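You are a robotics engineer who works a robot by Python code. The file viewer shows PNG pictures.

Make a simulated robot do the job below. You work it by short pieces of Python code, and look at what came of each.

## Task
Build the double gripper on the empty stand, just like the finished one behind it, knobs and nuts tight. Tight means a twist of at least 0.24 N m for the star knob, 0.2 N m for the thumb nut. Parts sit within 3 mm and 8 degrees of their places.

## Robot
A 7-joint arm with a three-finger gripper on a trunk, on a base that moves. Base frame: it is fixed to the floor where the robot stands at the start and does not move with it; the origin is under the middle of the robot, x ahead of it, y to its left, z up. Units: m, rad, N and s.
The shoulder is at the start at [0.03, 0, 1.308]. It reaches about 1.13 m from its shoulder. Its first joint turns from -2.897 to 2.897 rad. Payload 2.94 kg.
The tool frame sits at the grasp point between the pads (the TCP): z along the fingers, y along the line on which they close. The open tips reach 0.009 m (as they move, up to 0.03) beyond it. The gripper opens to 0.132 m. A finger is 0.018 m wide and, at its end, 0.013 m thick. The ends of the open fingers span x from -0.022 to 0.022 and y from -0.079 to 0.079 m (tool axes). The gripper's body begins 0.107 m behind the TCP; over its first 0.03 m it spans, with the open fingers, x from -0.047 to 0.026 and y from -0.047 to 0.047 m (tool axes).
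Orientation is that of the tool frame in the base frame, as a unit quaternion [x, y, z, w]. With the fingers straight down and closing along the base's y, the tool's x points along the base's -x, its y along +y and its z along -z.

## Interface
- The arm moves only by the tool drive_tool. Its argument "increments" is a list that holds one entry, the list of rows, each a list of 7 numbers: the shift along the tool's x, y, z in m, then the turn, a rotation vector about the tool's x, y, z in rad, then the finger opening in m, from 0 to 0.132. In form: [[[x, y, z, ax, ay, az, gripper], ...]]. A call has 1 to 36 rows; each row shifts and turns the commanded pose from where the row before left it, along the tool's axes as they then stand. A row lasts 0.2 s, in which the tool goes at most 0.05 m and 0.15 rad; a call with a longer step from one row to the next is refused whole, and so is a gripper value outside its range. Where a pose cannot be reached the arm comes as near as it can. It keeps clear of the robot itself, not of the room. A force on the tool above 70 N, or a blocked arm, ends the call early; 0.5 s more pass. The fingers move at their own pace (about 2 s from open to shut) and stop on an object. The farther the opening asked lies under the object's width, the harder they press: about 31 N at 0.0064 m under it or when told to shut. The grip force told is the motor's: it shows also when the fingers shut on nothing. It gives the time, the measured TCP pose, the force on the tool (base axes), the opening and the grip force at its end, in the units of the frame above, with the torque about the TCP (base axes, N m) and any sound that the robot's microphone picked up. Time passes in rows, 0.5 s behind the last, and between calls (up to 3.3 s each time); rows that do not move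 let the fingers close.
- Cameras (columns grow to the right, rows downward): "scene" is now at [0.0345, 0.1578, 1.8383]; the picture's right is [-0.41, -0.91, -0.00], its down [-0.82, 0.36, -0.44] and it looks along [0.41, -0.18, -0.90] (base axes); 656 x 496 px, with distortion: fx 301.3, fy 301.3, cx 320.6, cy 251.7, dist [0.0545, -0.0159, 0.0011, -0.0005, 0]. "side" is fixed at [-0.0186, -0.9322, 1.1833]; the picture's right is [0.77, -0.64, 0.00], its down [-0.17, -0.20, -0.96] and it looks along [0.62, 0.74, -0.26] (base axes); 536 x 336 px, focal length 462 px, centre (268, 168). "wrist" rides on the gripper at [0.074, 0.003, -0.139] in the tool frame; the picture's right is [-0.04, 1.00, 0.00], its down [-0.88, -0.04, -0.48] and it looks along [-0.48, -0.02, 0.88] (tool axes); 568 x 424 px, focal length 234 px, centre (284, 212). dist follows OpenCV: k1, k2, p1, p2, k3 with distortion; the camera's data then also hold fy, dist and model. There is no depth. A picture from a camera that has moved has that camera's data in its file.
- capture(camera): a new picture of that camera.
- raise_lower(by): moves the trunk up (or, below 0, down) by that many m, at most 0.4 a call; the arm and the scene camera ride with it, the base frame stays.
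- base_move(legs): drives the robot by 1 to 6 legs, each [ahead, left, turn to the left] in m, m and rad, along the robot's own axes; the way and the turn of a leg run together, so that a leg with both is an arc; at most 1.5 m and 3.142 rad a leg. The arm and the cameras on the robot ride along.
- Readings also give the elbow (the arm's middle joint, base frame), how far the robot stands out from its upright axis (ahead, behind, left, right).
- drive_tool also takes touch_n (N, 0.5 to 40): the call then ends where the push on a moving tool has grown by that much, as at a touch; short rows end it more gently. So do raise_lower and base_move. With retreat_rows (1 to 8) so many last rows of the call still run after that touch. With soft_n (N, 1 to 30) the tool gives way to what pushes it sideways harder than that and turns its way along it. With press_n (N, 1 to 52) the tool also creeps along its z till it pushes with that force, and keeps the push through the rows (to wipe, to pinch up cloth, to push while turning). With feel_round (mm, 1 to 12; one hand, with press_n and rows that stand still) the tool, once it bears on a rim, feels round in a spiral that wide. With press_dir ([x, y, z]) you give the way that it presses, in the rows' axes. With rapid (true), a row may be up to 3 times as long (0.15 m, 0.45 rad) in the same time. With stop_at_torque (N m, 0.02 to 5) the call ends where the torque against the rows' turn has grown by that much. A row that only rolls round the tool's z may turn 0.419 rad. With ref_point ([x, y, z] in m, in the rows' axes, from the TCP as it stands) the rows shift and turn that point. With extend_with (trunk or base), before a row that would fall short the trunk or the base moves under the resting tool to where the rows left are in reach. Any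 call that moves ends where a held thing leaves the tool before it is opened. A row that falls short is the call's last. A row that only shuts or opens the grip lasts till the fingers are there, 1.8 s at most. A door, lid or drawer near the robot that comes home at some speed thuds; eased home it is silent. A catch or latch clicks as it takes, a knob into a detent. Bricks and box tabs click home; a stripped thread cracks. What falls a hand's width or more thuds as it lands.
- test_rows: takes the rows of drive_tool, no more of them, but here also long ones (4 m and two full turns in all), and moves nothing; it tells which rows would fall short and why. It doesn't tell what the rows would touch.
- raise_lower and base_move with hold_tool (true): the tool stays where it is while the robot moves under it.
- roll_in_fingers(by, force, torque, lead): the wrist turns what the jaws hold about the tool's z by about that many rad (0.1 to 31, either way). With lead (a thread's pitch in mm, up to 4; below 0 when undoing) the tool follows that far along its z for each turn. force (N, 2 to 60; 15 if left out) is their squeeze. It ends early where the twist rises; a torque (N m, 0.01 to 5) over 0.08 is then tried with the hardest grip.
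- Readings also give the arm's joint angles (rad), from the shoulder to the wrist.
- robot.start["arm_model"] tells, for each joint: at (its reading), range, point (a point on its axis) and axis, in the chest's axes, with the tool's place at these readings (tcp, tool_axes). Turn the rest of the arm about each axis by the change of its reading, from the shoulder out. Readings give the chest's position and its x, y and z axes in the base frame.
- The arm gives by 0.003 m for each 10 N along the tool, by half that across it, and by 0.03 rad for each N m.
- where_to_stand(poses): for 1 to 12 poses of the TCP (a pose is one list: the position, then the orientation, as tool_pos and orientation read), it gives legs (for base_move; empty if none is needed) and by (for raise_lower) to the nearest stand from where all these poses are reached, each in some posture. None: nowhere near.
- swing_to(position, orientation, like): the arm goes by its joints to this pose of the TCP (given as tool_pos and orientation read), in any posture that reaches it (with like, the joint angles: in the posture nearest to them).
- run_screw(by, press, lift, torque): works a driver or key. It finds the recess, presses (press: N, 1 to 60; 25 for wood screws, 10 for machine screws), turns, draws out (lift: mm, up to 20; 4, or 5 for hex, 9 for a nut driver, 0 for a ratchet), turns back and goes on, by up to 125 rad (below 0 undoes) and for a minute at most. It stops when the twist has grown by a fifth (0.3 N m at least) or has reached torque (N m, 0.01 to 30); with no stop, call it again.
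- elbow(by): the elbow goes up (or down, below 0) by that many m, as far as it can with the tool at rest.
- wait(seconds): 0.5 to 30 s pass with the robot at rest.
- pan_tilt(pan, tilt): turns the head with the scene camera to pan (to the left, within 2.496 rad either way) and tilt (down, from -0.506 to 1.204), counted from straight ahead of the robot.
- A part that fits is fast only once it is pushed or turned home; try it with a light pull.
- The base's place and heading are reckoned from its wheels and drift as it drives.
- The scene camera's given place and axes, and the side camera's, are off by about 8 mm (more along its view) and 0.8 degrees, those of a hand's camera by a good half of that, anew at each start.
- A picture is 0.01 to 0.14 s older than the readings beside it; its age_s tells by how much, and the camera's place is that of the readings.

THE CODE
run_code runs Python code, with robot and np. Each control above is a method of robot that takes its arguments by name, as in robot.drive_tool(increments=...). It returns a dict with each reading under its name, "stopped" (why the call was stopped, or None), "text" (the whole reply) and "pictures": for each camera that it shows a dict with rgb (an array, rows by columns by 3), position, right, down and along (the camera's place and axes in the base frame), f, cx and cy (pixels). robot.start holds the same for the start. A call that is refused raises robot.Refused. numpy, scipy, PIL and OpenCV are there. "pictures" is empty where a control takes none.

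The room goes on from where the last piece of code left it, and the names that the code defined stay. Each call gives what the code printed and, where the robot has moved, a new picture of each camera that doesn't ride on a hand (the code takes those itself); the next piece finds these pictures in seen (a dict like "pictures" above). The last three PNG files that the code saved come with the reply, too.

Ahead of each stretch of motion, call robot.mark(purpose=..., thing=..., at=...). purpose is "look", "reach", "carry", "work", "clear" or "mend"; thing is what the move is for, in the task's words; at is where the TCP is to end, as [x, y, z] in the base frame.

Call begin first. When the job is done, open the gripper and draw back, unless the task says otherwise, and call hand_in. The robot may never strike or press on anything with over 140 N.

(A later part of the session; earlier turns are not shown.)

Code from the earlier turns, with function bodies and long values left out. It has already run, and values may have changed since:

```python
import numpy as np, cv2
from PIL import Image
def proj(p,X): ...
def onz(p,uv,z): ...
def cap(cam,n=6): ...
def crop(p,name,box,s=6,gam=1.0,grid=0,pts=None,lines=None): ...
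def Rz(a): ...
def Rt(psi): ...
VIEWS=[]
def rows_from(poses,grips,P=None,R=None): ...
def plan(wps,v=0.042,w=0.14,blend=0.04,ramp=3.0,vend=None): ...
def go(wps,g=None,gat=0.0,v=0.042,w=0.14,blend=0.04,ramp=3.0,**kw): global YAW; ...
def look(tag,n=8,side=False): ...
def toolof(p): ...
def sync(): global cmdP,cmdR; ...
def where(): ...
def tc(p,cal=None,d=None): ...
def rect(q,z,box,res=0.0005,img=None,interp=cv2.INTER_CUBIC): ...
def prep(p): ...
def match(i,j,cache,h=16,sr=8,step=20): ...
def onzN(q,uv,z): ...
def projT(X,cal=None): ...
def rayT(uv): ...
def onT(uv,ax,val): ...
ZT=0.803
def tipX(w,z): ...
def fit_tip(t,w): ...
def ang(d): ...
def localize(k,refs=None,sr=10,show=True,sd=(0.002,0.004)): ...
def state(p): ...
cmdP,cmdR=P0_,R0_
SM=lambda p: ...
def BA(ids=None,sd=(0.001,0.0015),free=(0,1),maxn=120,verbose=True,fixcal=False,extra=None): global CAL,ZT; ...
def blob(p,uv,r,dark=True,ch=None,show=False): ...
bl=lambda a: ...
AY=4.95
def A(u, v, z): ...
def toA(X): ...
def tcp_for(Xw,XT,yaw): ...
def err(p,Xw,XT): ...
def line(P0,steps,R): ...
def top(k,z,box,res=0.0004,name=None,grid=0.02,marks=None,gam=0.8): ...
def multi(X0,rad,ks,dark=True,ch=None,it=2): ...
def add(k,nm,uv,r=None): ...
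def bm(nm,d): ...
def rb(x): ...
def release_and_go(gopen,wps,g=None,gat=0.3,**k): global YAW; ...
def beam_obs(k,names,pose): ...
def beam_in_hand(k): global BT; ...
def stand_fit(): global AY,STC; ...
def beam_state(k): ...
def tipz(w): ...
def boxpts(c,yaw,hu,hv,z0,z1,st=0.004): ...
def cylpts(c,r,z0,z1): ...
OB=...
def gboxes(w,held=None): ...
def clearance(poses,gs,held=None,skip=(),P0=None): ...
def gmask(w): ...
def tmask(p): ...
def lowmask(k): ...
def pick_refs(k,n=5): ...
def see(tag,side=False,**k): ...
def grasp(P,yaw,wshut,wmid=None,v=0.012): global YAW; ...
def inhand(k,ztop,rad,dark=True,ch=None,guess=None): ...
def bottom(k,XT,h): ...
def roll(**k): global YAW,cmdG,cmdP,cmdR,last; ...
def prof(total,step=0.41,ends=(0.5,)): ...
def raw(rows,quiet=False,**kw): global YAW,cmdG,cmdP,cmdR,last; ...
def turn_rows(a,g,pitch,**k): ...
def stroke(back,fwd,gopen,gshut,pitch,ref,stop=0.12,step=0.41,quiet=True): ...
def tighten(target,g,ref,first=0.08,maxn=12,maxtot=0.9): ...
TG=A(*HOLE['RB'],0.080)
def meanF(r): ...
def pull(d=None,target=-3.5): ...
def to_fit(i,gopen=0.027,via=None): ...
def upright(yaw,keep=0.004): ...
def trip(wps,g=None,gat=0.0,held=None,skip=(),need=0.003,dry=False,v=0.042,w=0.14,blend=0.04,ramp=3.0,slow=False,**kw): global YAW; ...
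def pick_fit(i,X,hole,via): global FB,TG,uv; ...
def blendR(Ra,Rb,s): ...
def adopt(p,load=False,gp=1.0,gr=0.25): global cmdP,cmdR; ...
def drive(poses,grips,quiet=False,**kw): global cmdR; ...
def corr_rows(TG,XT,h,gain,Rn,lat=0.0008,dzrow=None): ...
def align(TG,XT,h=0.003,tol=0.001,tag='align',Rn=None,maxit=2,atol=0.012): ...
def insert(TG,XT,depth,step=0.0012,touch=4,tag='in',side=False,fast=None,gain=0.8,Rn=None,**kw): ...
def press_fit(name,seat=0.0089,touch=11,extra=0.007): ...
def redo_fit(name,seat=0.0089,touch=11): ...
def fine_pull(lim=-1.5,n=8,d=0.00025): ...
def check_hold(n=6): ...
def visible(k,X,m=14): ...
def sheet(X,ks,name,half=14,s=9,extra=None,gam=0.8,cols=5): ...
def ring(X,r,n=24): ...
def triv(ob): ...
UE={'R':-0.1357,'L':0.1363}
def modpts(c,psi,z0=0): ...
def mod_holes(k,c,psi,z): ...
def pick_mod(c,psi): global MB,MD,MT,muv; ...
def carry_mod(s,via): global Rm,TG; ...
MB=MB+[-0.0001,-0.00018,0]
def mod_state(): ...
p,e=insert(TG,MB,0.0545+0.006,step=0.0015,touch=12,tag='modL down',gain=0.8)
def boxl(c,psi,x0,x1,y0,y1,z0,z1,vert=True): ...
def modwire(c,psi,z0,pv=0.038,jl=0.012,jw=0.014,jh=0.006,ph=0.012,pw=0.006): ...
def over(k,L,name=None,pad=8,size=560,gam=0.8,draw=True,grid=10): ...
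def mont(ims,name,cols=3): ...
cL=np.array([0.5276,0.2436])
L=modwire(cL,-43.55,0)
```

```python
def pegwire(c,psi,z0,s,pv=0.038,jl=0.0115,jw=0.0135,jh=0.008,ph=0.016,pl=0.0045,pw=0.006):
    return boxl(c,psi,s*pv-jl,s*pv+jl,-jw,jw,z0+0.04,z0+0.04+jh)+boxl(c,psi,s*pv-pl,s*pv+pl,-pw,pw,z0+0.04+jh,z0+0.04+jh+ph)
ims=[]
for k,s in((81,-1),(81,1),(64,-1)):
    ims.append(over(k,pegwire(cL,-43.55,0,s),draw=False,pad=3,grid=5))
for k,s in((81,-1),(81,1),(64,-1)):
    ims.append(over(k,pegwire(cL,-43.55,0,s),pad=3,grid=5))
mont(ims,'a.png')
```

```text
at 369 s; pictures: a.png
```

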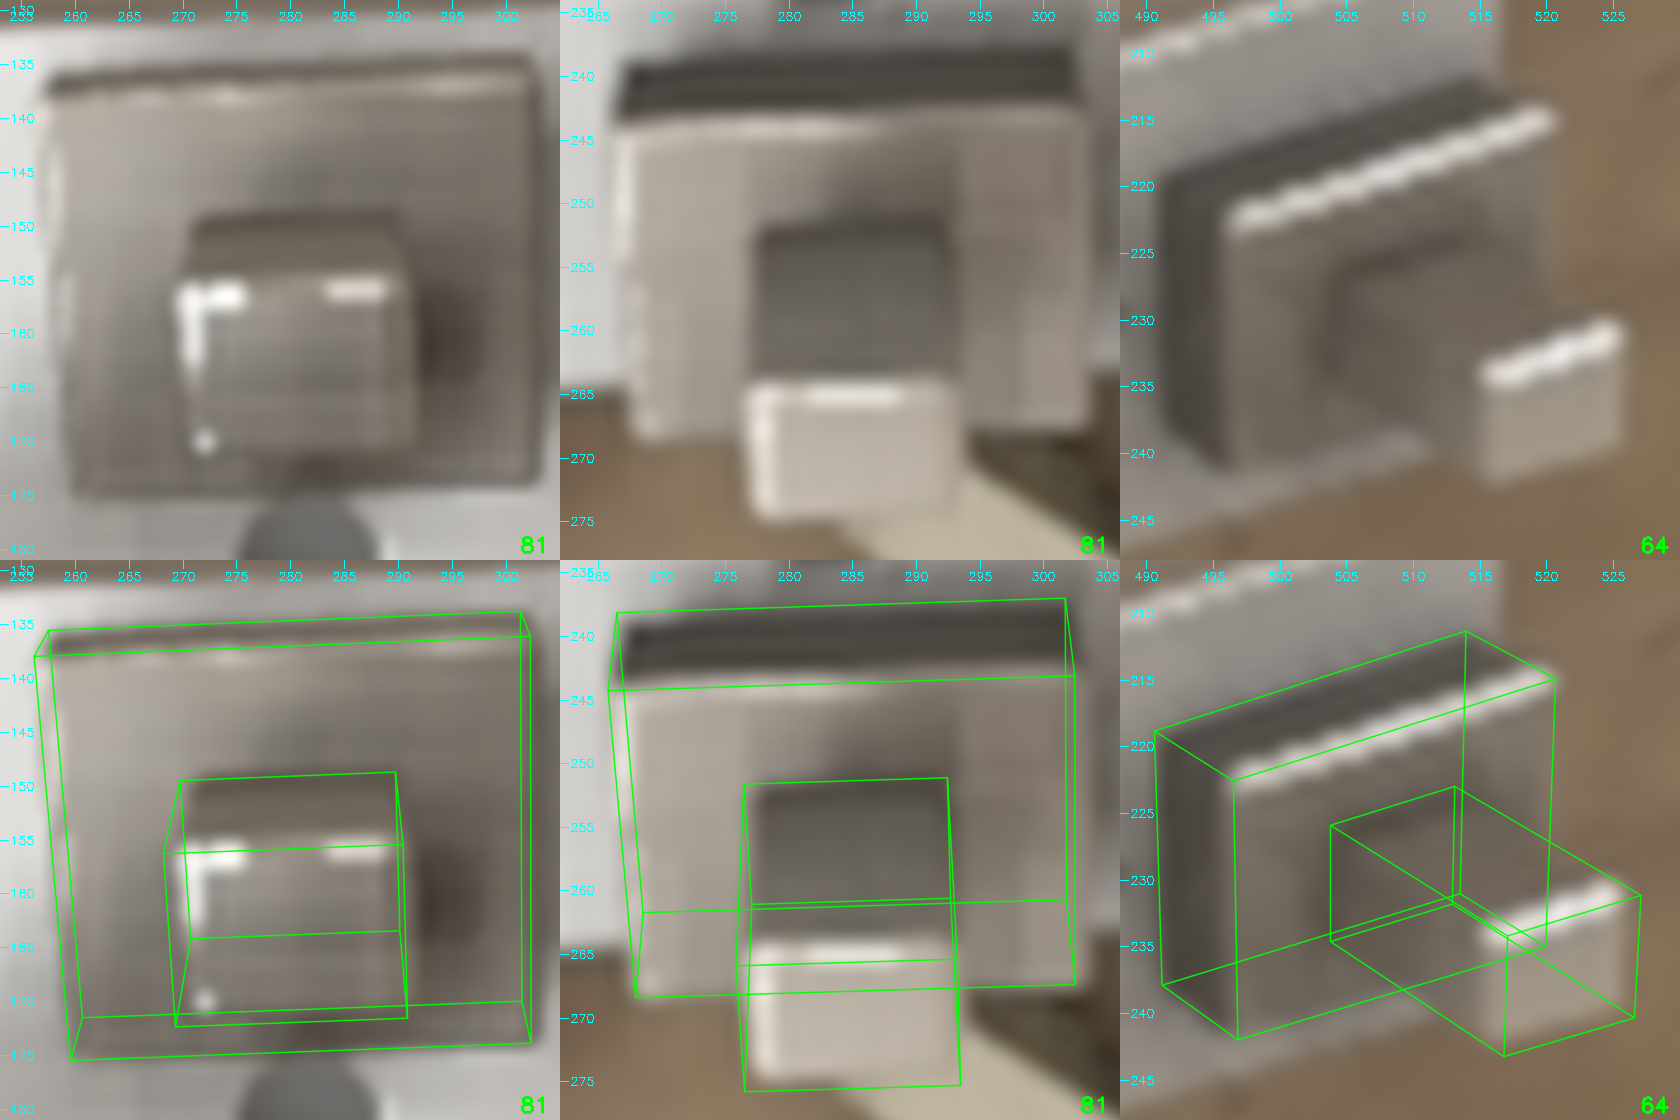

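```python
def toM(X,c,psi): return Rz(np.radians(psi)).T@(np.array(X)-np.r_[c[:2],ZT])*1e3
for a,b in (((269.4,155.6),(515.3,242.3)),((291.0,154.9),(525.6,239.3)),((291.6,170.6),(525.7,229.8)),((270.3,171.4),(515.3,233.2))):
    pass
# which corners match: print the projections of a model
for k in(81,64,61,80):
    q=tc(VIEWS[k]); print(k,[proj(q,pegwire(cL,-43.55,0,s,jh=0.007,ph=0.015)[6])[:4].round(1).tolist() for s in(-1,1)])
ims=[]
for k,s in((81,-1),(81,1),(64,-1),(64,1),(80,-1),(80,1)):
    ims.append(over(k,pegwire(cL,-43.55,0,s,jh=0.007,ph=0.015,jl=0.0115,jw=0.014),pad=3,grid=5))
mont(ims,'a.png')
ims=[]
for k,s,e in((85,-1,'L'),(85,1,'L'),(79,-1,'R'),(79,1,'R')):
    ims.append(over(k,pegwire(A(UE[e],0,0),AY,0.08,s,jh=0.007,ph=0.015,jl=0.0115,jw=0.014),pad=3,grid=5))
mont(ims,'b.png',2)
```

```text
81 [[[268.3, 155.3], [269.4, 171.2], [290.7, 170.4], [290.3, 154.5]], [[275.9, 263.9], [276.5, 273.8], [293.3, 273.3], [293.1, 263.4]]]
64 [[[525.2, 230.0], [515.3, 233.1], [515.1, 242.1], [524.7, 239.2]], [[445.7, 254.3], [436.9, 257.0], [438.3, 265.0], [446.9, 262.4]]]
61 [[[508.6, 225.5], [499.4, 228.3], [499.5, 236.9], [508.5, 234.2]], [[434.4, 248.5], [426.1, 251.1], [427.6, 258.8], [435.7, 256.3]]]
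80 [[[272.3, 143.0], [273.0, 156.3], [290.3, 155.8], [290.1, 142.5]], [[277.2, 236.7], [277.7, 245.6], [291.9, 245.3], [291.7, 236.4]]]
at 369 s; pictures: a.png, b.png
```

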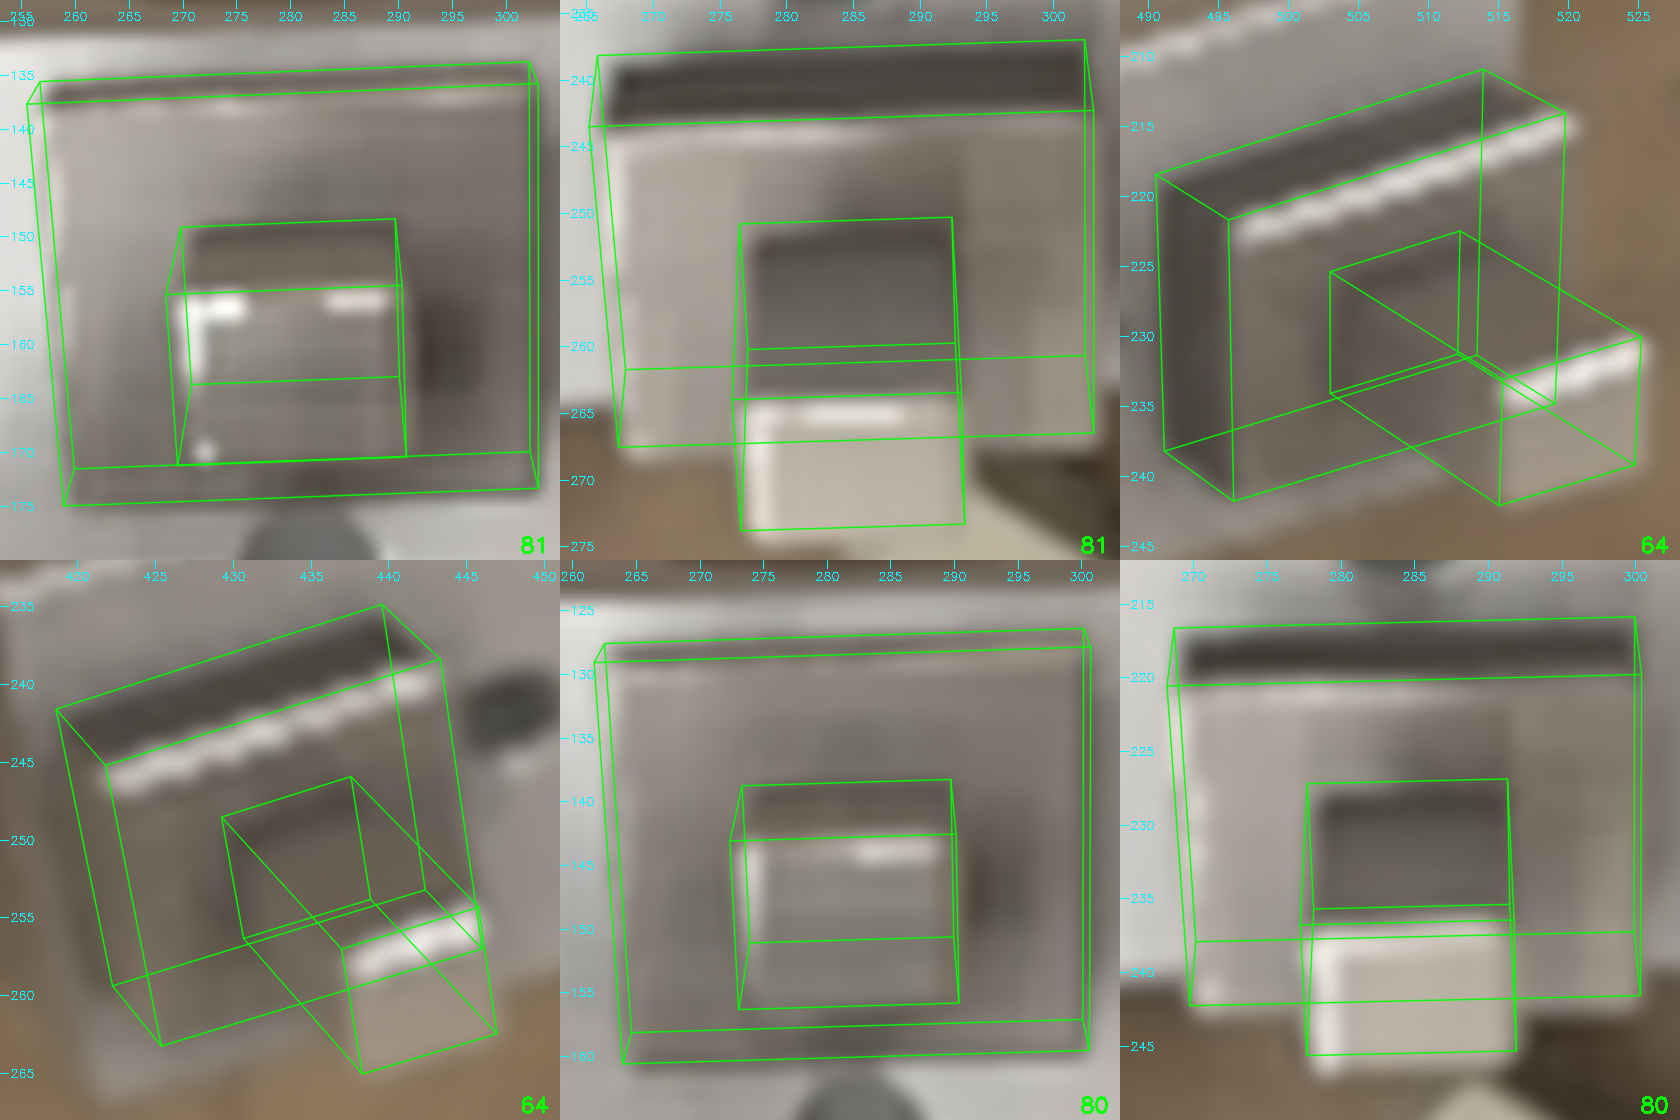

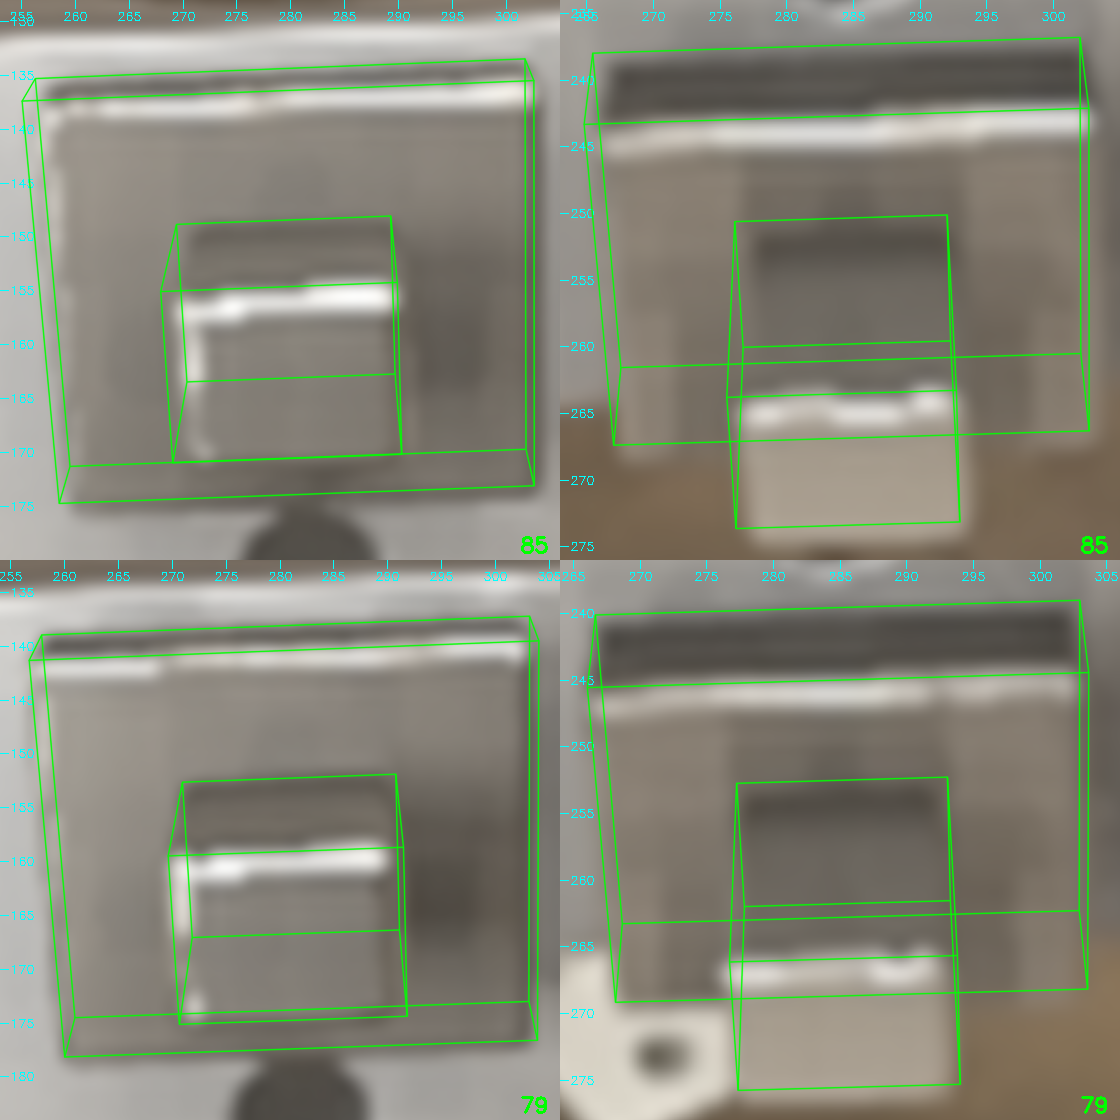

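```python
def modpts(c,psi,z0=0):
    R=Rz(np.radians(psi)); P=[boxpts(c,psi,0.026,0.052,z0,z0+0.04)]
    for s in(-1,1):
        cc=np.array(c[:2])+R[:2,0]*s*0.038; P+=[boxpts(cc,psi,0.014,0.0115,z0+0.04,z0+0.047,0.002),boxpts(cc,psi,0.006,0.0045,z0+0.047,z0+0.062,0.002)]
    return np.vstack(P)
OB['modRon']=modpts(A(UE['R'],0,0),AY,0.08); OB['modLon']=modpts(A(UE['L']+0.0004,0,0),AY,0.08)
nF=np.array([0.442,-0.268,ZT+0.015]); nB=np.array([0.722,-0.272,ZT+0.015])
for X in(nF,nB):
    ks=[k for k in range(len(VIEWS)) if visible(k,X) is not None]; print([(k,int(np.linalg.norm(tc(VIEWS[k])['position']-X)*1e3)) for k in ks])
```

```text
[(2, 455), (10, 340), (25, 372), (26, 371), (35, 385), (76, 327), (77, 309)]
[(3, 318), (5, 223), (6, 214), (7, 216), (8, 378), (39, 351), (40, 343), (41, 343), (42, 346), (43, 352), (44, 343), (45, 343), (71, 371), (72, 360), (73, 360), (82, 535), (83, 524), (84, 509), (85, 501)]
at 369 s; pictures: none, as the robot has not moved
```

```python
sheet(nF,[2,10,25,35,76,77,78,79,21,27],'a.png',half=20,s=8)
sheet(nB,[3,5,6,7,8,39,40,43,71,72],'b.png',half=20,s=8)
```

```text
at 369 s; pictures: a.png, b.png
```

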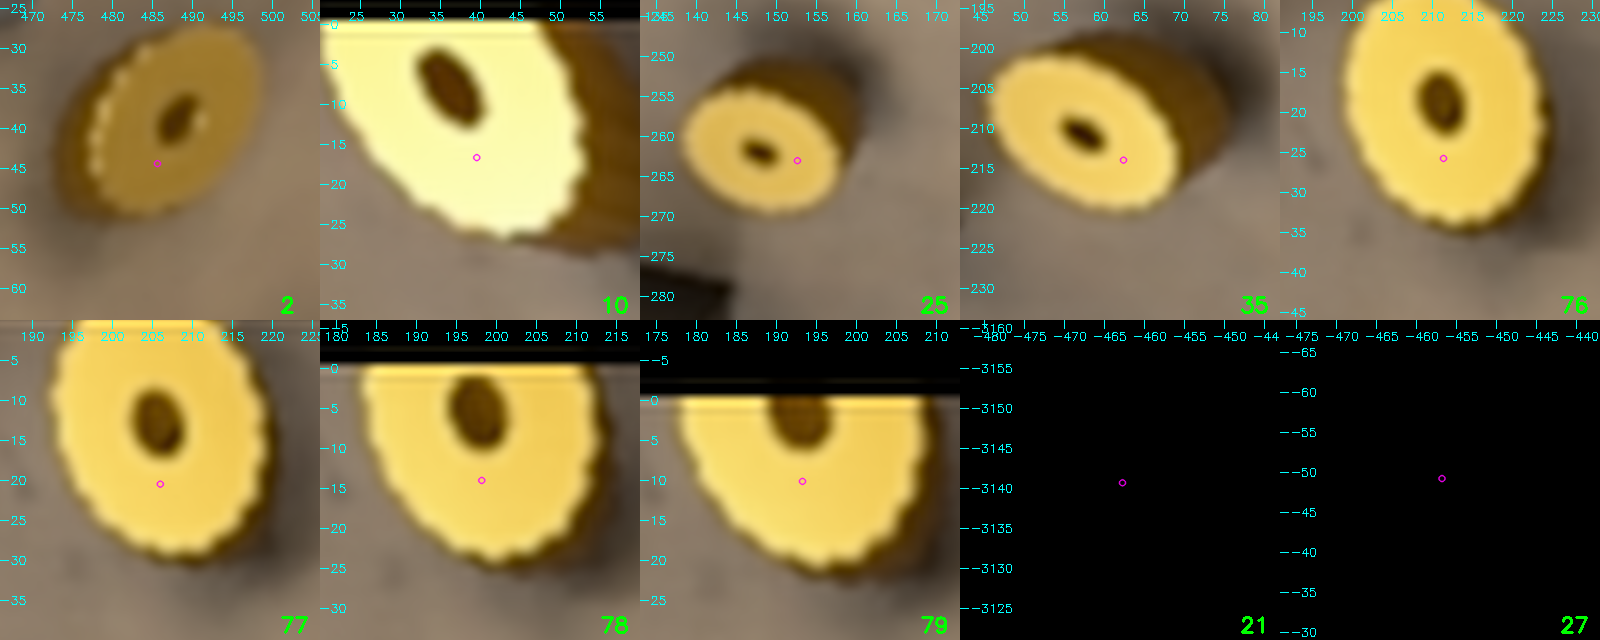

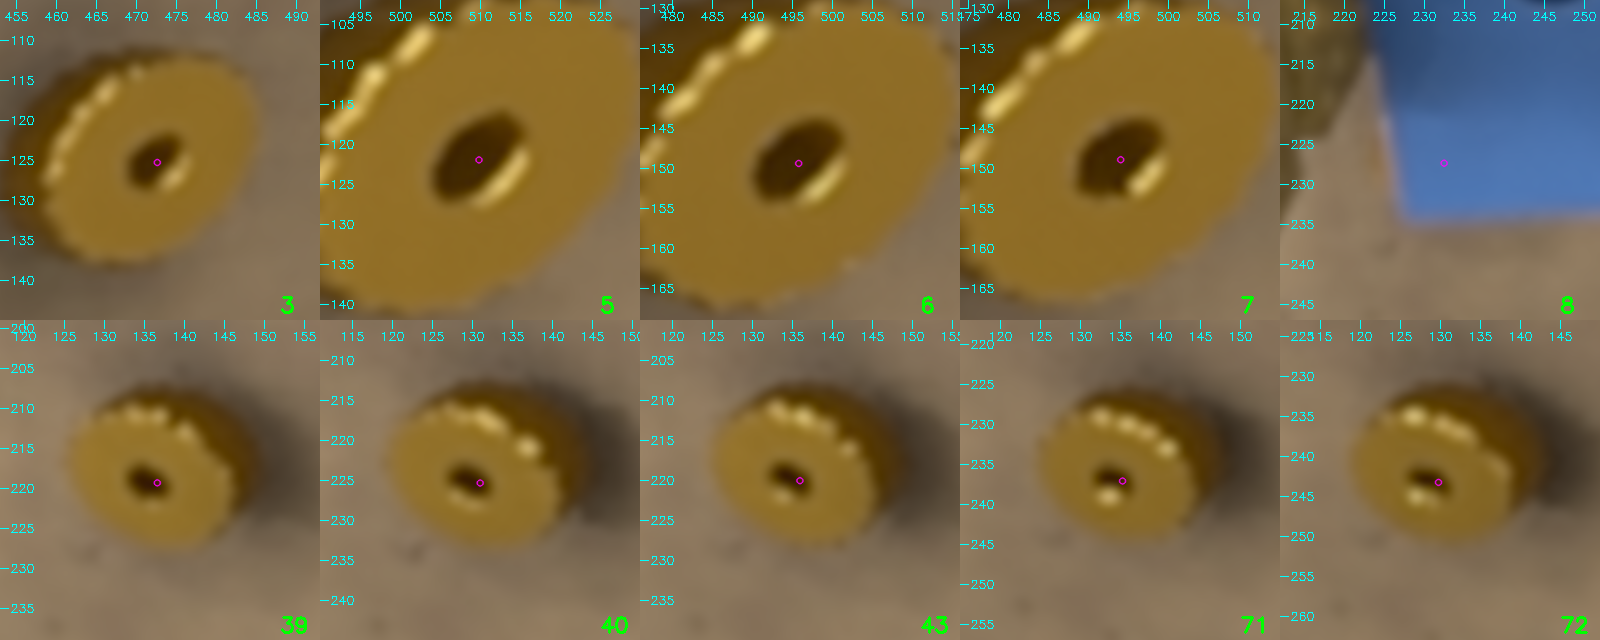

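```python
nF=triv([(2,(488.5,39.0)),(10,(36.3,8.0)),(25,(148,262)),(35,(57.5,210.8)),(76,(211.2,18.8)),(77,(205.8,13))]); print(nF,nF[2]-ZT)
nB=triv([(3,(472.8,125.4)),(5,(510,122)),(6,(496.2,149.5)),(39,(135.4,219.6)),(43,(134.6,220)),(72,(128.5,243.5))]); print(nB,nB[2]-ZT)
def nutwire(X,r=0.0135,hh=0.010,h=None,rn=0.007):
    h=X[2]-ZT if h is None else h
    return [ring(X,r),ring(X-[0,0,hh],r),ring(X-[0,0,h],rn),ring(X,0.0035)]
mont([over(35,nutwire(nF),grid=5),over(2,nutwire(nF),grid=5),over(77,nutwire(nF),grid=5),over(6,nutwire(nB),grid=5),over(40,nutwire(nB),grid=5),over(84,nutwire(nB),grid=5)],'a.png')
ps=cap('side',12); crop(ps,'b.png',(200,185,360,275),9,0.7,10)
```

```text
[-205.47 -142.37   16.08] [[-0.0, -0.1], [0.1, 0.1], [0.0, 0.1], [-0.1, -0.0], [0.1, 0.1], [-0.0, -0.0]]
[ 0.43642091 -0.26725579  0.81424958] 0.01608292984572912
[-235.16  141.6    16.24] [[-0.1, -0.1], [0.2, 0.0], [-0.0, -0.1], [-0.0, -0.1], [0.1, 0.2], [-0.0, 0.0]]
[ 0.72188351 -0.27287335  0.81440963] 0.016242973715086317
at 369 s; pictures: a.png, b.png
```

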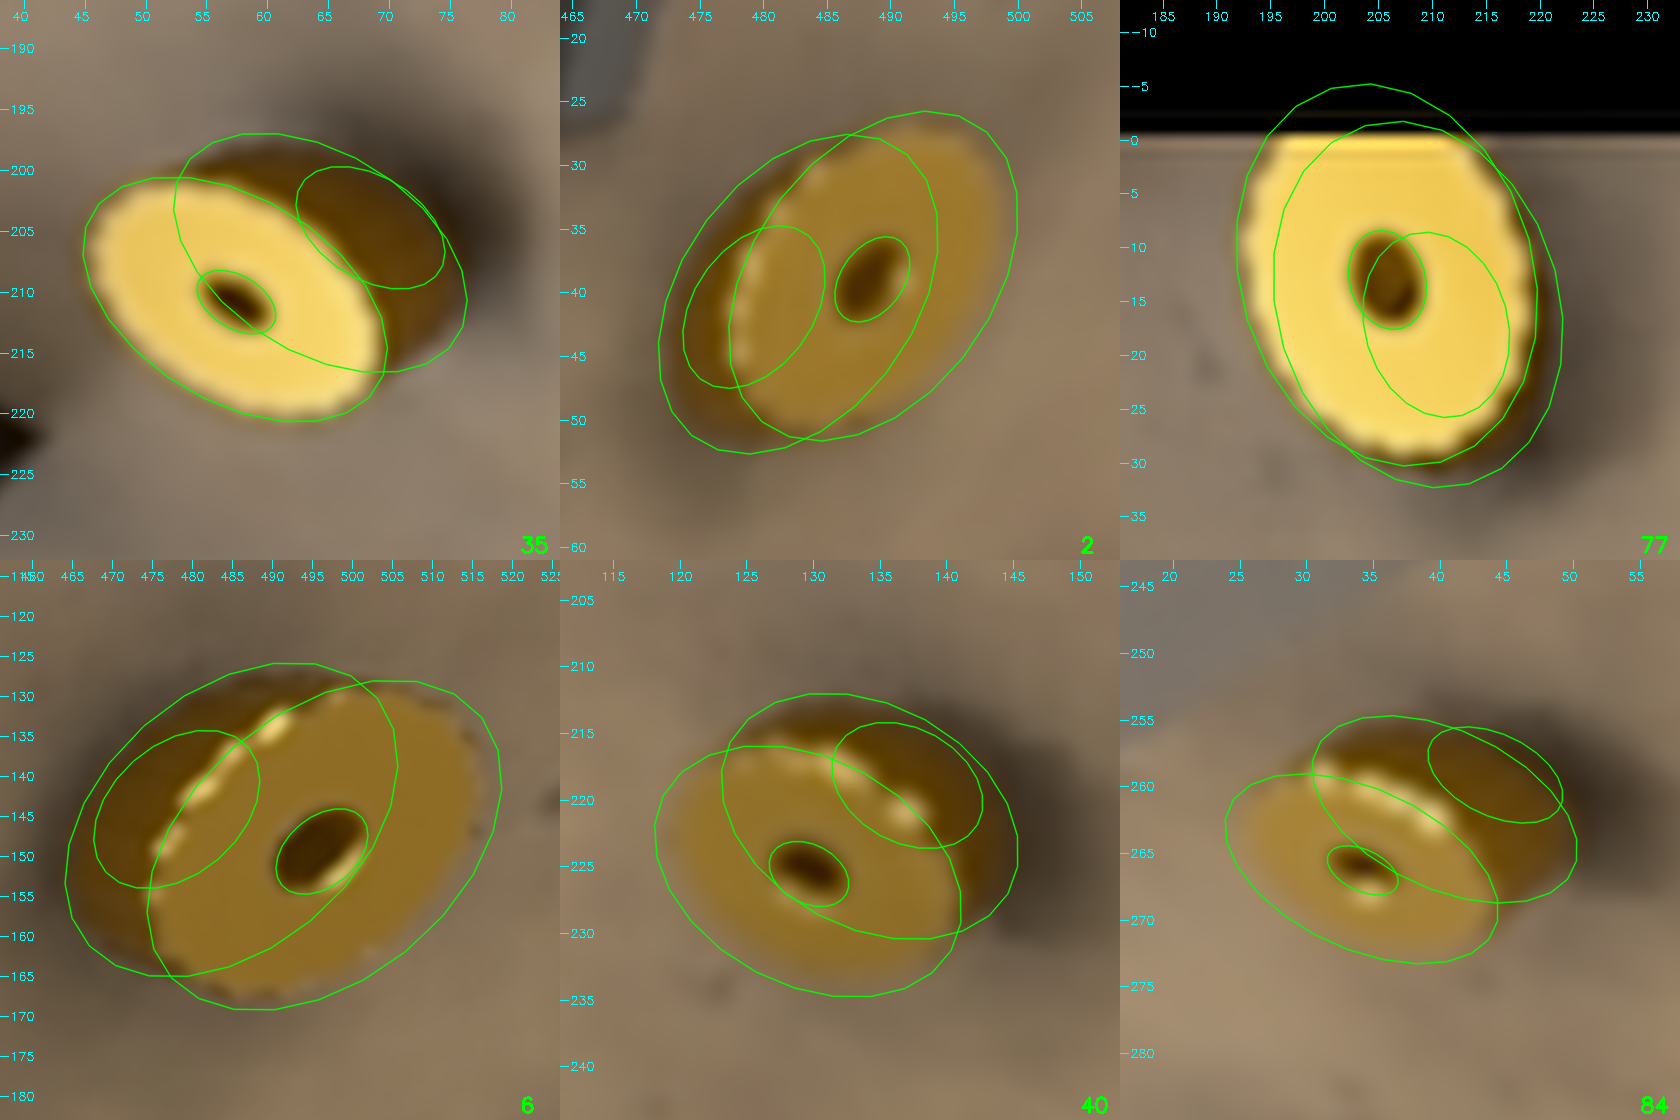

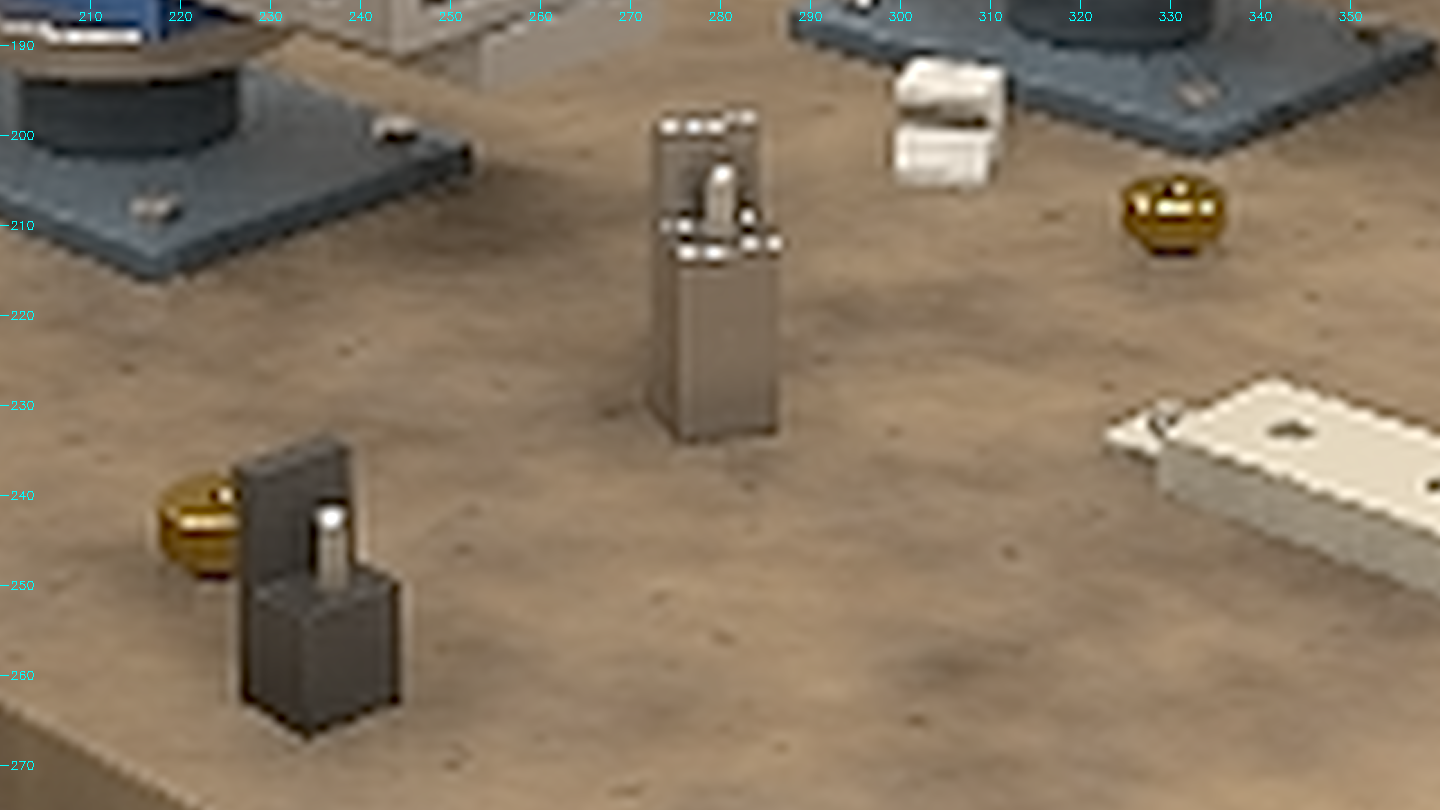

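```python
OB['nutF']=cylpts(nF,0.0128,0,0.016); OB['nutB']=cylpts(nB,0.0128,0,0.016)
def clear_at(P,R,w,held=None,skip=()):
    out={}; Bx=gboxes(w,held)
    for k,X in OB.items():
        if k in skip: continue
        Y=(X-P)@R; Y=Y[(abs(Y[:,0])<0.16)&(abs(Y[:,1])<0.14)&(Y[:,2]<0.1)]
        if len(Y): out[k]=round(float(np.linalg.norm(np.maximum(np.maximum(Bx[:,0][:,None]-Y,Y-Bx[:,1][:,None]),0),axis=2).min()*1e3),1)
    return sorted(out.items(),key=lambda a:a[1])[:3]
print(tipz(0.025),tipz(0.031))
for th in(0,25,30,33,36,40,45,50,55,60):
    R=Rt(AY+th); P=A(UE['R'],0,0.1295+tipz(0.028)+0.0015)-R@[0,0.0006,0]
    OBs=dict(OB); OB['modRon']=OB['modRon'][OB['modRon'][:,2]>ZT+0.1275]
    print(th,clear_at(P,R,0.025,skip=('bstudR',))[:2],clear_at(P,R,0.031,skip=('bstudR',))[:2]); OB.update(OBs)
for y in(-30,0,20,38,60):
    print(y,clear_at(np.r_[nB[:2],ZT+0.039],Rt(y),0.042,skip=('nutB',)),clear_at(np.r_[nF[:2],ZT+0.039],Rt(y),0.042,skip=('nutF',)))
for k in('sample','sampleL','sampleR','st1','st2','blk1','blk2','whB'): print(k,OB[k].min(0).round(3),OB[k].max(0).round(3))
```

```text
0.02920275793944635 0.02962817320027196
0 [('modRon', 12.9), ('fRB', 35.7)] [('modRon', 14.3), ('fRB', 33.2)]
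25 [('modRon', 5.8), ('fRB', 31.2)] [('modRon', 5.8), ('fRB', 29.4)]
30 [('modRon', 4.0), ('fRB', 31.3)] [('modRon', 4.0), ('fRB', 29.8)]
33 [('modRon', 2.8), ('fRB', 31.5)] [('modRon', 2.8), ('fRB', 30.1)]
36 [('modRon', 1.6), ('fRB', 31.9)] [('modRon', 1.6), ('fRB', 30.6)]
40 [('modRon', 1.1), ('fRB', 32.4)] [('modRon', 0.0), ('fRF', 30.8)]
45 [('modRon', 0.3), ('fRF', 32.2)] [('modRon', 0.0), ('fRF', 29.9)]
50 [('modRon', 0.8), ('fRF', 31.4)] [('modRon', 0.0), ('fRF', 29.4)]
55 [('modRon', 0.6), ('fRF', 31.2)] [('modRon', 0.0), ('fRF', 29.4)]
60 [('modRon', 1.1), ('fRF', 31.3)] [('modRon', 0.0), ('fRF', 29.9)]
-30 [('sampleR', 3.4), ('whB', 20.1), ('sample', 33.6)] [('blk2', 4.5), ('modRon', 41.7), ('beam', 70.3)]
0 [('sampleR', 10.2), ('whB', 26.8), ('sample', 48.5)] [('blk2', 4.8), ('modRon', 43.2), ('beam', 85.1)]
20 [('sampleR', 0.0), ('whB', 22.2), ('sample', 44.9)] [('blk2', 8.6), ('modRon', 55.2), ('st1', 94.5)]
38 [('sampleR', 0.0), ('whB', 20.5), ('sample', 42.2)] [('blk2', 20.0), ('modRon', 56.0), ('st1', 83.5)]
60 [('sampleR', 0.0), ('whB', 30.9), ('sample', 36.1)] [('blk2', 31.2), ('modRon', 45.7), ('st1', 74.5)]
sample [ 0.778 -0.326  0.798] [0.866 0.012 0.903]
sampleL [ 0.758 -0.048  0.878] [0.862 0.008 1.008]
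sampleR [ 0.782 -0.323  0.878] [ 0.886 -0.267  0.988]
st1 [ 0.552 -0.286  0.798] [ 0.58  -0.258  0.868]
st2 [0.783 0.074 0.798] [0.811 0.102 0.868]
blk1 [ 0.414 -0.006  0.798] [0.442 0.022 0.844]
blk2 [ 0.41  -0.34   0.798] [ 0.438 -0.312  0.844]
whB [ 0.707 -0.207  0.798] [ 0.737 -0.177  0.819]
at 369 s; pictures: none, as the robot has not moved
```

```python
adopt(VIEWS[-1],True)
robot.mark(purpose='clear',thing='gripper module',at=(cmdP+[0,0,0.06]).tolist())
drive([(cmdP-[0,0,0.0005],cmdR)],0.062,quiet=True)
K=np.r_[nF[:2],ZT+0.008+0.0307]
robot.mark(purpose='reach',thing='thumb nut',at=K.tolist())
trip([(cmdP+[0,0,0.085],cmdR),([0.46,-0.12,0.985],30),(K+[0,0.012,0.10],40),(K+[0,0,0.017],40)],g=0.042,gat=0.35,blend=0.035,need=0.002)
p=see('over nutF'); k=len(VIEWS)-1; q=tc(p)
uv=blob(p,proj(q,nF)[0],3.8,show=True); X=onz(q,uv,ZT+0.0161); print(X,(X-nF)*1e3)
crop(p,'a.png',(190,100,380,270),5,0.8,10,pts=[uv],lines=[proj(q,ring(X,0.0125))])
```

```text
rows 16 clear [('modLon', 4.3, 0), ('fLB', 9.3, 0), ('fLF', 10.1, 0), ('nutF', 11.6, 15), ('beam', 18.1, 0)]
t 374.3 pos [ 0.4335 -0.2708  0.8514] yaw 40.13 tilt [ 0.0014 -0.0038] F [0.7, 0.3, -0.2] T [0.05, -0.02, 0.01] w 0.0424 gf 0.0 stop None
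   cmd-meas mm [2.9 3.5 2.5] rot [ 0.0038  0.0014 -0.0023] j [0.33, 0.349, 0.972, 1.758, -0.051, 0.056, -0.977] chest [0.0533, -0.1492, 1.3067]
   > joints allow a turn about the tool's z of: [6.283, -4.712]
view 86 over nutF cam in tool [ 0.0718  0.0042 -0.1413] [-0.3831 -0.399   1.5794]
  loc 86 refs [79, 35, 78, 71, 2] n 1013 d [-0.45 -1.55 -0.75 -1.82 -0.76 -1.  ] mad 0.10 sd [0.02 0.03 0.03 0.15 0.12 0.09]
  true [ 0.434  -0.2699  0.853 ] yaw 39.97 tilt [ 0.0018 -0.0038] | cmd-true mm [2.43 2.68 0.84] mrad [3.8 1.8 0.6]
   blob [284.29 193.49   3.77   0.21  -0.05] mad 0.08
[ 0.4362028  -0.2674577   0.81426665] [-0.21810685 -0.20191421  0.01707015]
at 374 s; pictures: scene, side, a.png
```

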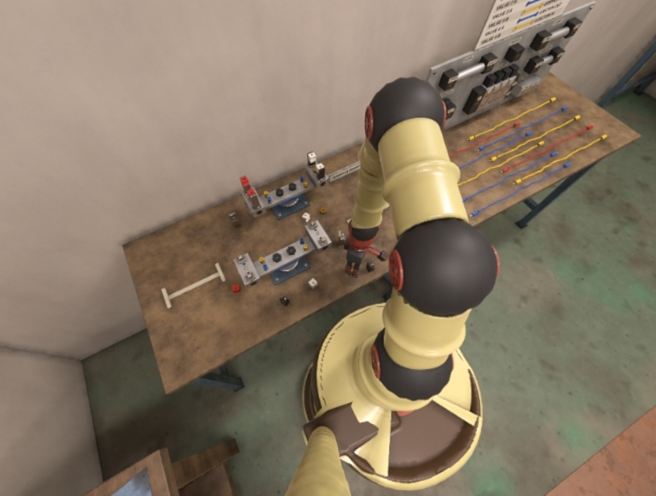

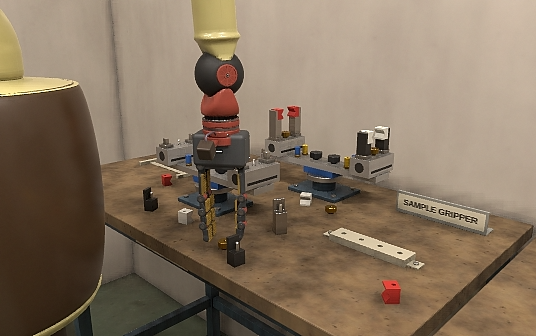

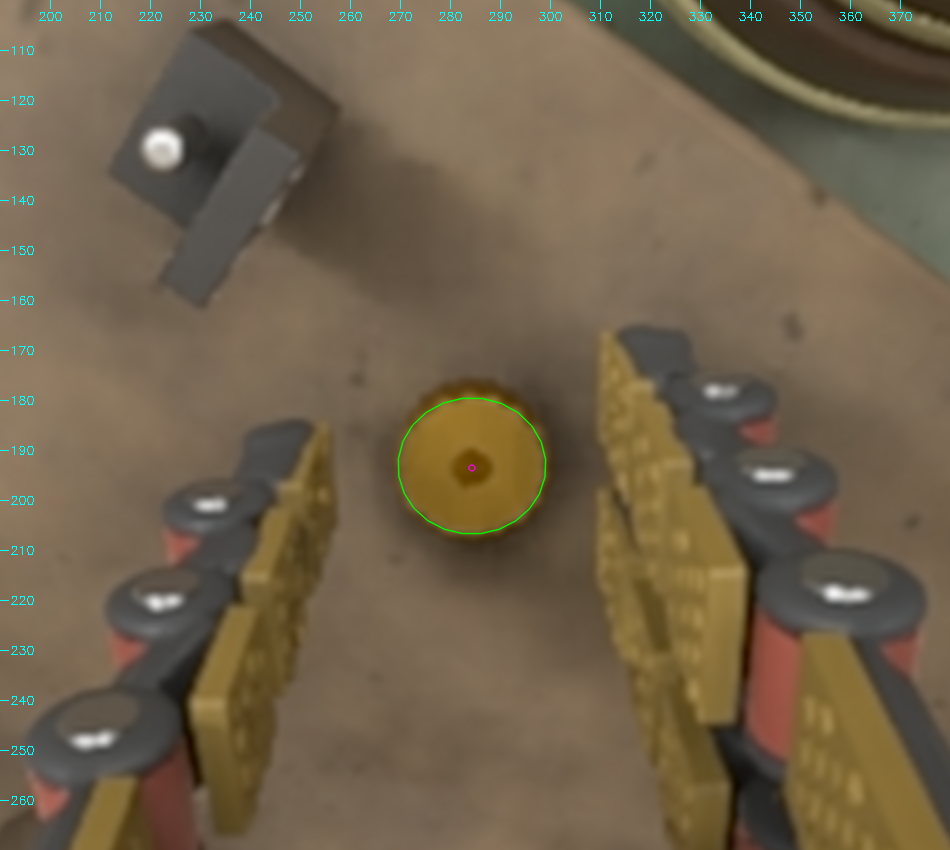

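```python
def pick_nut(X,yaw,name):
    global NT,NB,nuv
    adopt(VIEWS[-1],gp=0.9); R=upright(yaw,0.002)
    grasp(np.r_[X[:2],ZT+0.0387]-R@[0,0.0006,0],R,0.012,wmid=0.034,v=0.007)
    p=see(name+' gripped'); k=len(VIEWS)-1
    NT,nuv=inhand(k,0.0161,0.0033); NB=bottom(k,NT,0.0161)
    crop(p,'a.png',(230,140,340,240),9,0.8,5,pts=[nuv],lines=[projT(ring(NT,0.0125))])
pick_nut(X,40,'nutF')
```

```text
t 376.2 pos [ 0.4387 -0.266   0.8363] yaw 39.99 tilt [-0.0024 -0.0051] F [-0.9, 0.5, 0.3] T [0.0, 0.01, 0.0] w 0.0261 gf 31.1 stop None
   cmd-meas mm [-2.1 -1.9  0.6] rot [ 0.0042 -0.0028  0.0003] j [0.316, 0.387, 0.988, 1.714, -0.07, 0.047, -0.944] chest [0.0534, -0.1491, 1.3067]
   > joints allow a turn about the tool's z of: [6.283, -4.712]
view 87 nutF gripped cam in tool [ 0.0731  0.0032 -0.1393] [-0.3837 -0.3997  1.5772]
  loc 87 refs [86, 79, 35, 71, 78] n 1032 d [-0.35 -1.05  0.03 -0.18 -0.81 -0.65] mad 0.07 sd [0.02 0.03 0.02 0.15 0.12 0.09]
  true [ 0.4389 -0.266   0.8368] yaw 39.95 tilt [-0.0008 -0.0033] | cmd-true mm [-2.36 -1.88  0.08] mrad [ 2.4 -1.3  0.8]
   blob [283.05 194.4    4.25   0.34   0.01] mad 0.07
  in hand mm [ 2.98 -0.13 22.53] uv [283.05 194.4 ]
at 376 s; pictures: scene, side, a.png
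```

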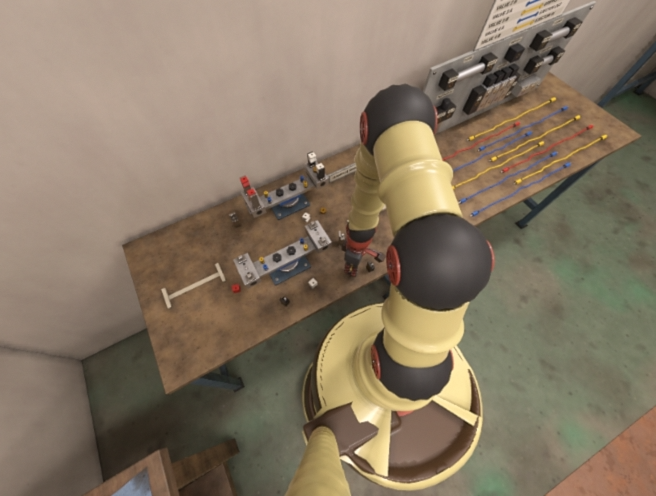

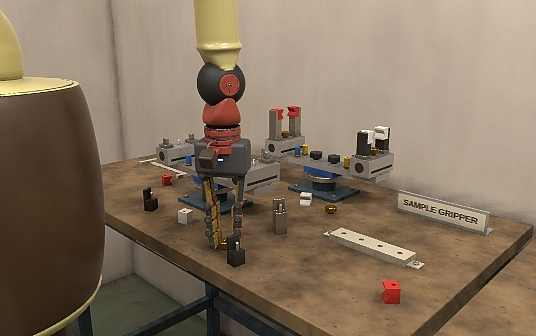

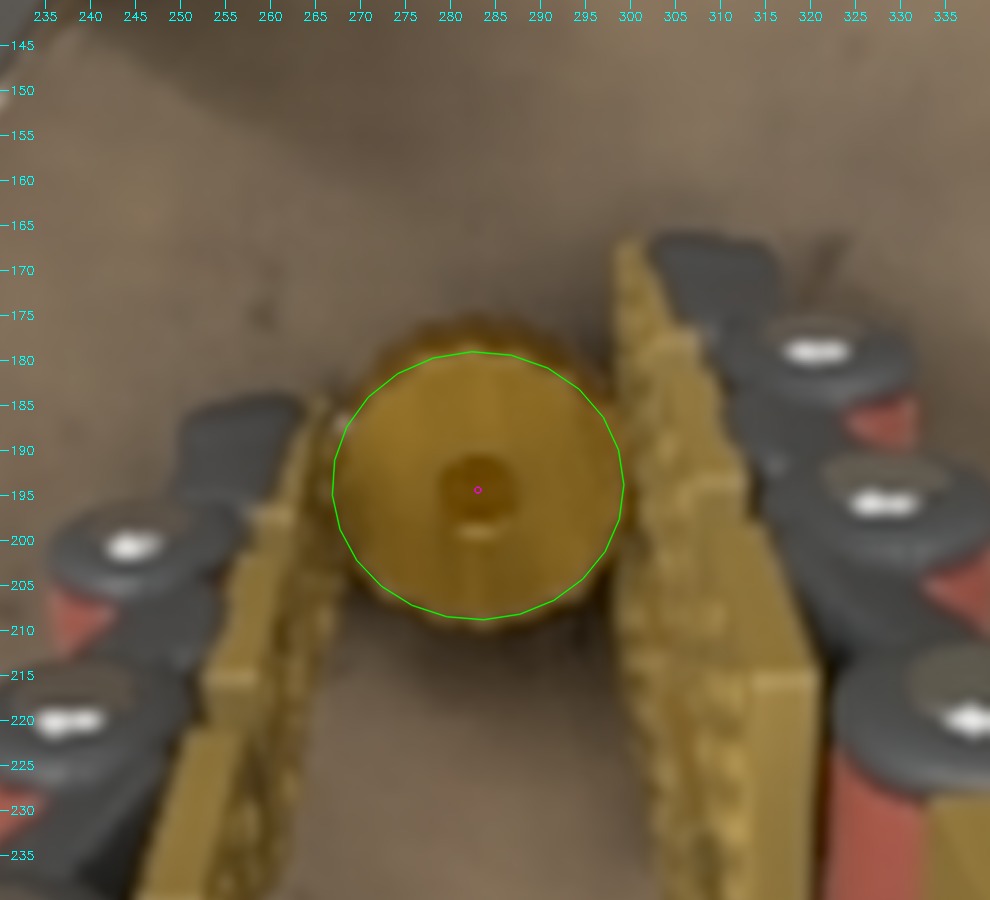

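```python
def carry_nut(name,s,via,th=33):
    global TG,Rn_
    adopt(VIEWS[-1],True,gp=0.6); del OB[name]
    TG=A(UE[s],0,0.1345); Rn_=Rt(AY+th); T=TG+[0,0,0.005]-Rn_@NB
    HN=(tuple(NT+[-0.013,-0.013,0]),tuple(NT+[0.013,0.013,0.0161]))
    robot.mark(purpose='carry',thing='thumb nut',at=(T-[0,0,0.015]).tolist())
    trip([(cmdP+[0,0,0.06],cmdR)]+via+[(T+[0,0,0.045],Rn_),(T,Rn_)],held=HN,blend=0.035,v=0.036,slow=True,ramp=4.0)
    p=see(name+' pre'); err(p,TG,NB)
    print('  slip px',(blob(p,nuv,4.2)-nuv).round(2))
    crop(p,'a.png',(210,110,360,260),6,0.8,10,pts=[nuv,proj(tc(p),TG)[0]])
carry_nut('nutF','R',[([0.46,-0.255,1.0],39)])
```

```text
rows 19 clear [('bstudR', 4.5, 18), ('modRon', 7.9, 18), ('blk2', 23.1, 1), ('fRB', 44.9, 18), ('fRF', 47.9, 18)]
t 380.9 pos [ 0.5736 -0.1831  0.9751] yaw 37.81 tilt [-0.0019 -0.0006] F [0.2, 0.7, -0.7] T [0.03, -0.07, 0.01] w 0.0261 gf 30.9 stop None
   cmd-meas mm [ 1.  -0.7  1.2] rot [ 0.0006 -0.0019  0.0005] j [0.072, 0.291, 0.733, 1.674, 0.0, 0.44, -0.733] chest [0.0549, -0.1484, 1.3064]
   > joints allow a turn about the tool's z of: [3.665, -2.269]
view 88 nutF pre cam in tool [ 0.0739  0.0024 -0.1399] [-0.38   -0.3999  1.5778]
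  loc 88 refs [71, 11, 72, 36, 25] n 2437 d [-0.03  0.52 -0.26  2.14  0.48 -0.12] mad 0.07 sd [0.02 0.02 0.01 0.09 0.11 0.03]
  true [ 0.5741 -0.1832  0.9757] yaw 37.76 tilt [-0.0019  0.0003] | cmd-true mm [ 0.54 -0.64  0.63] mrad [-0.3 -1.9  1.4]
  part - target mm [-0.62  0.65  4.38]
  slip px [-0.1   0.05]
at 381 s; pictures: scene, side, a.png
```

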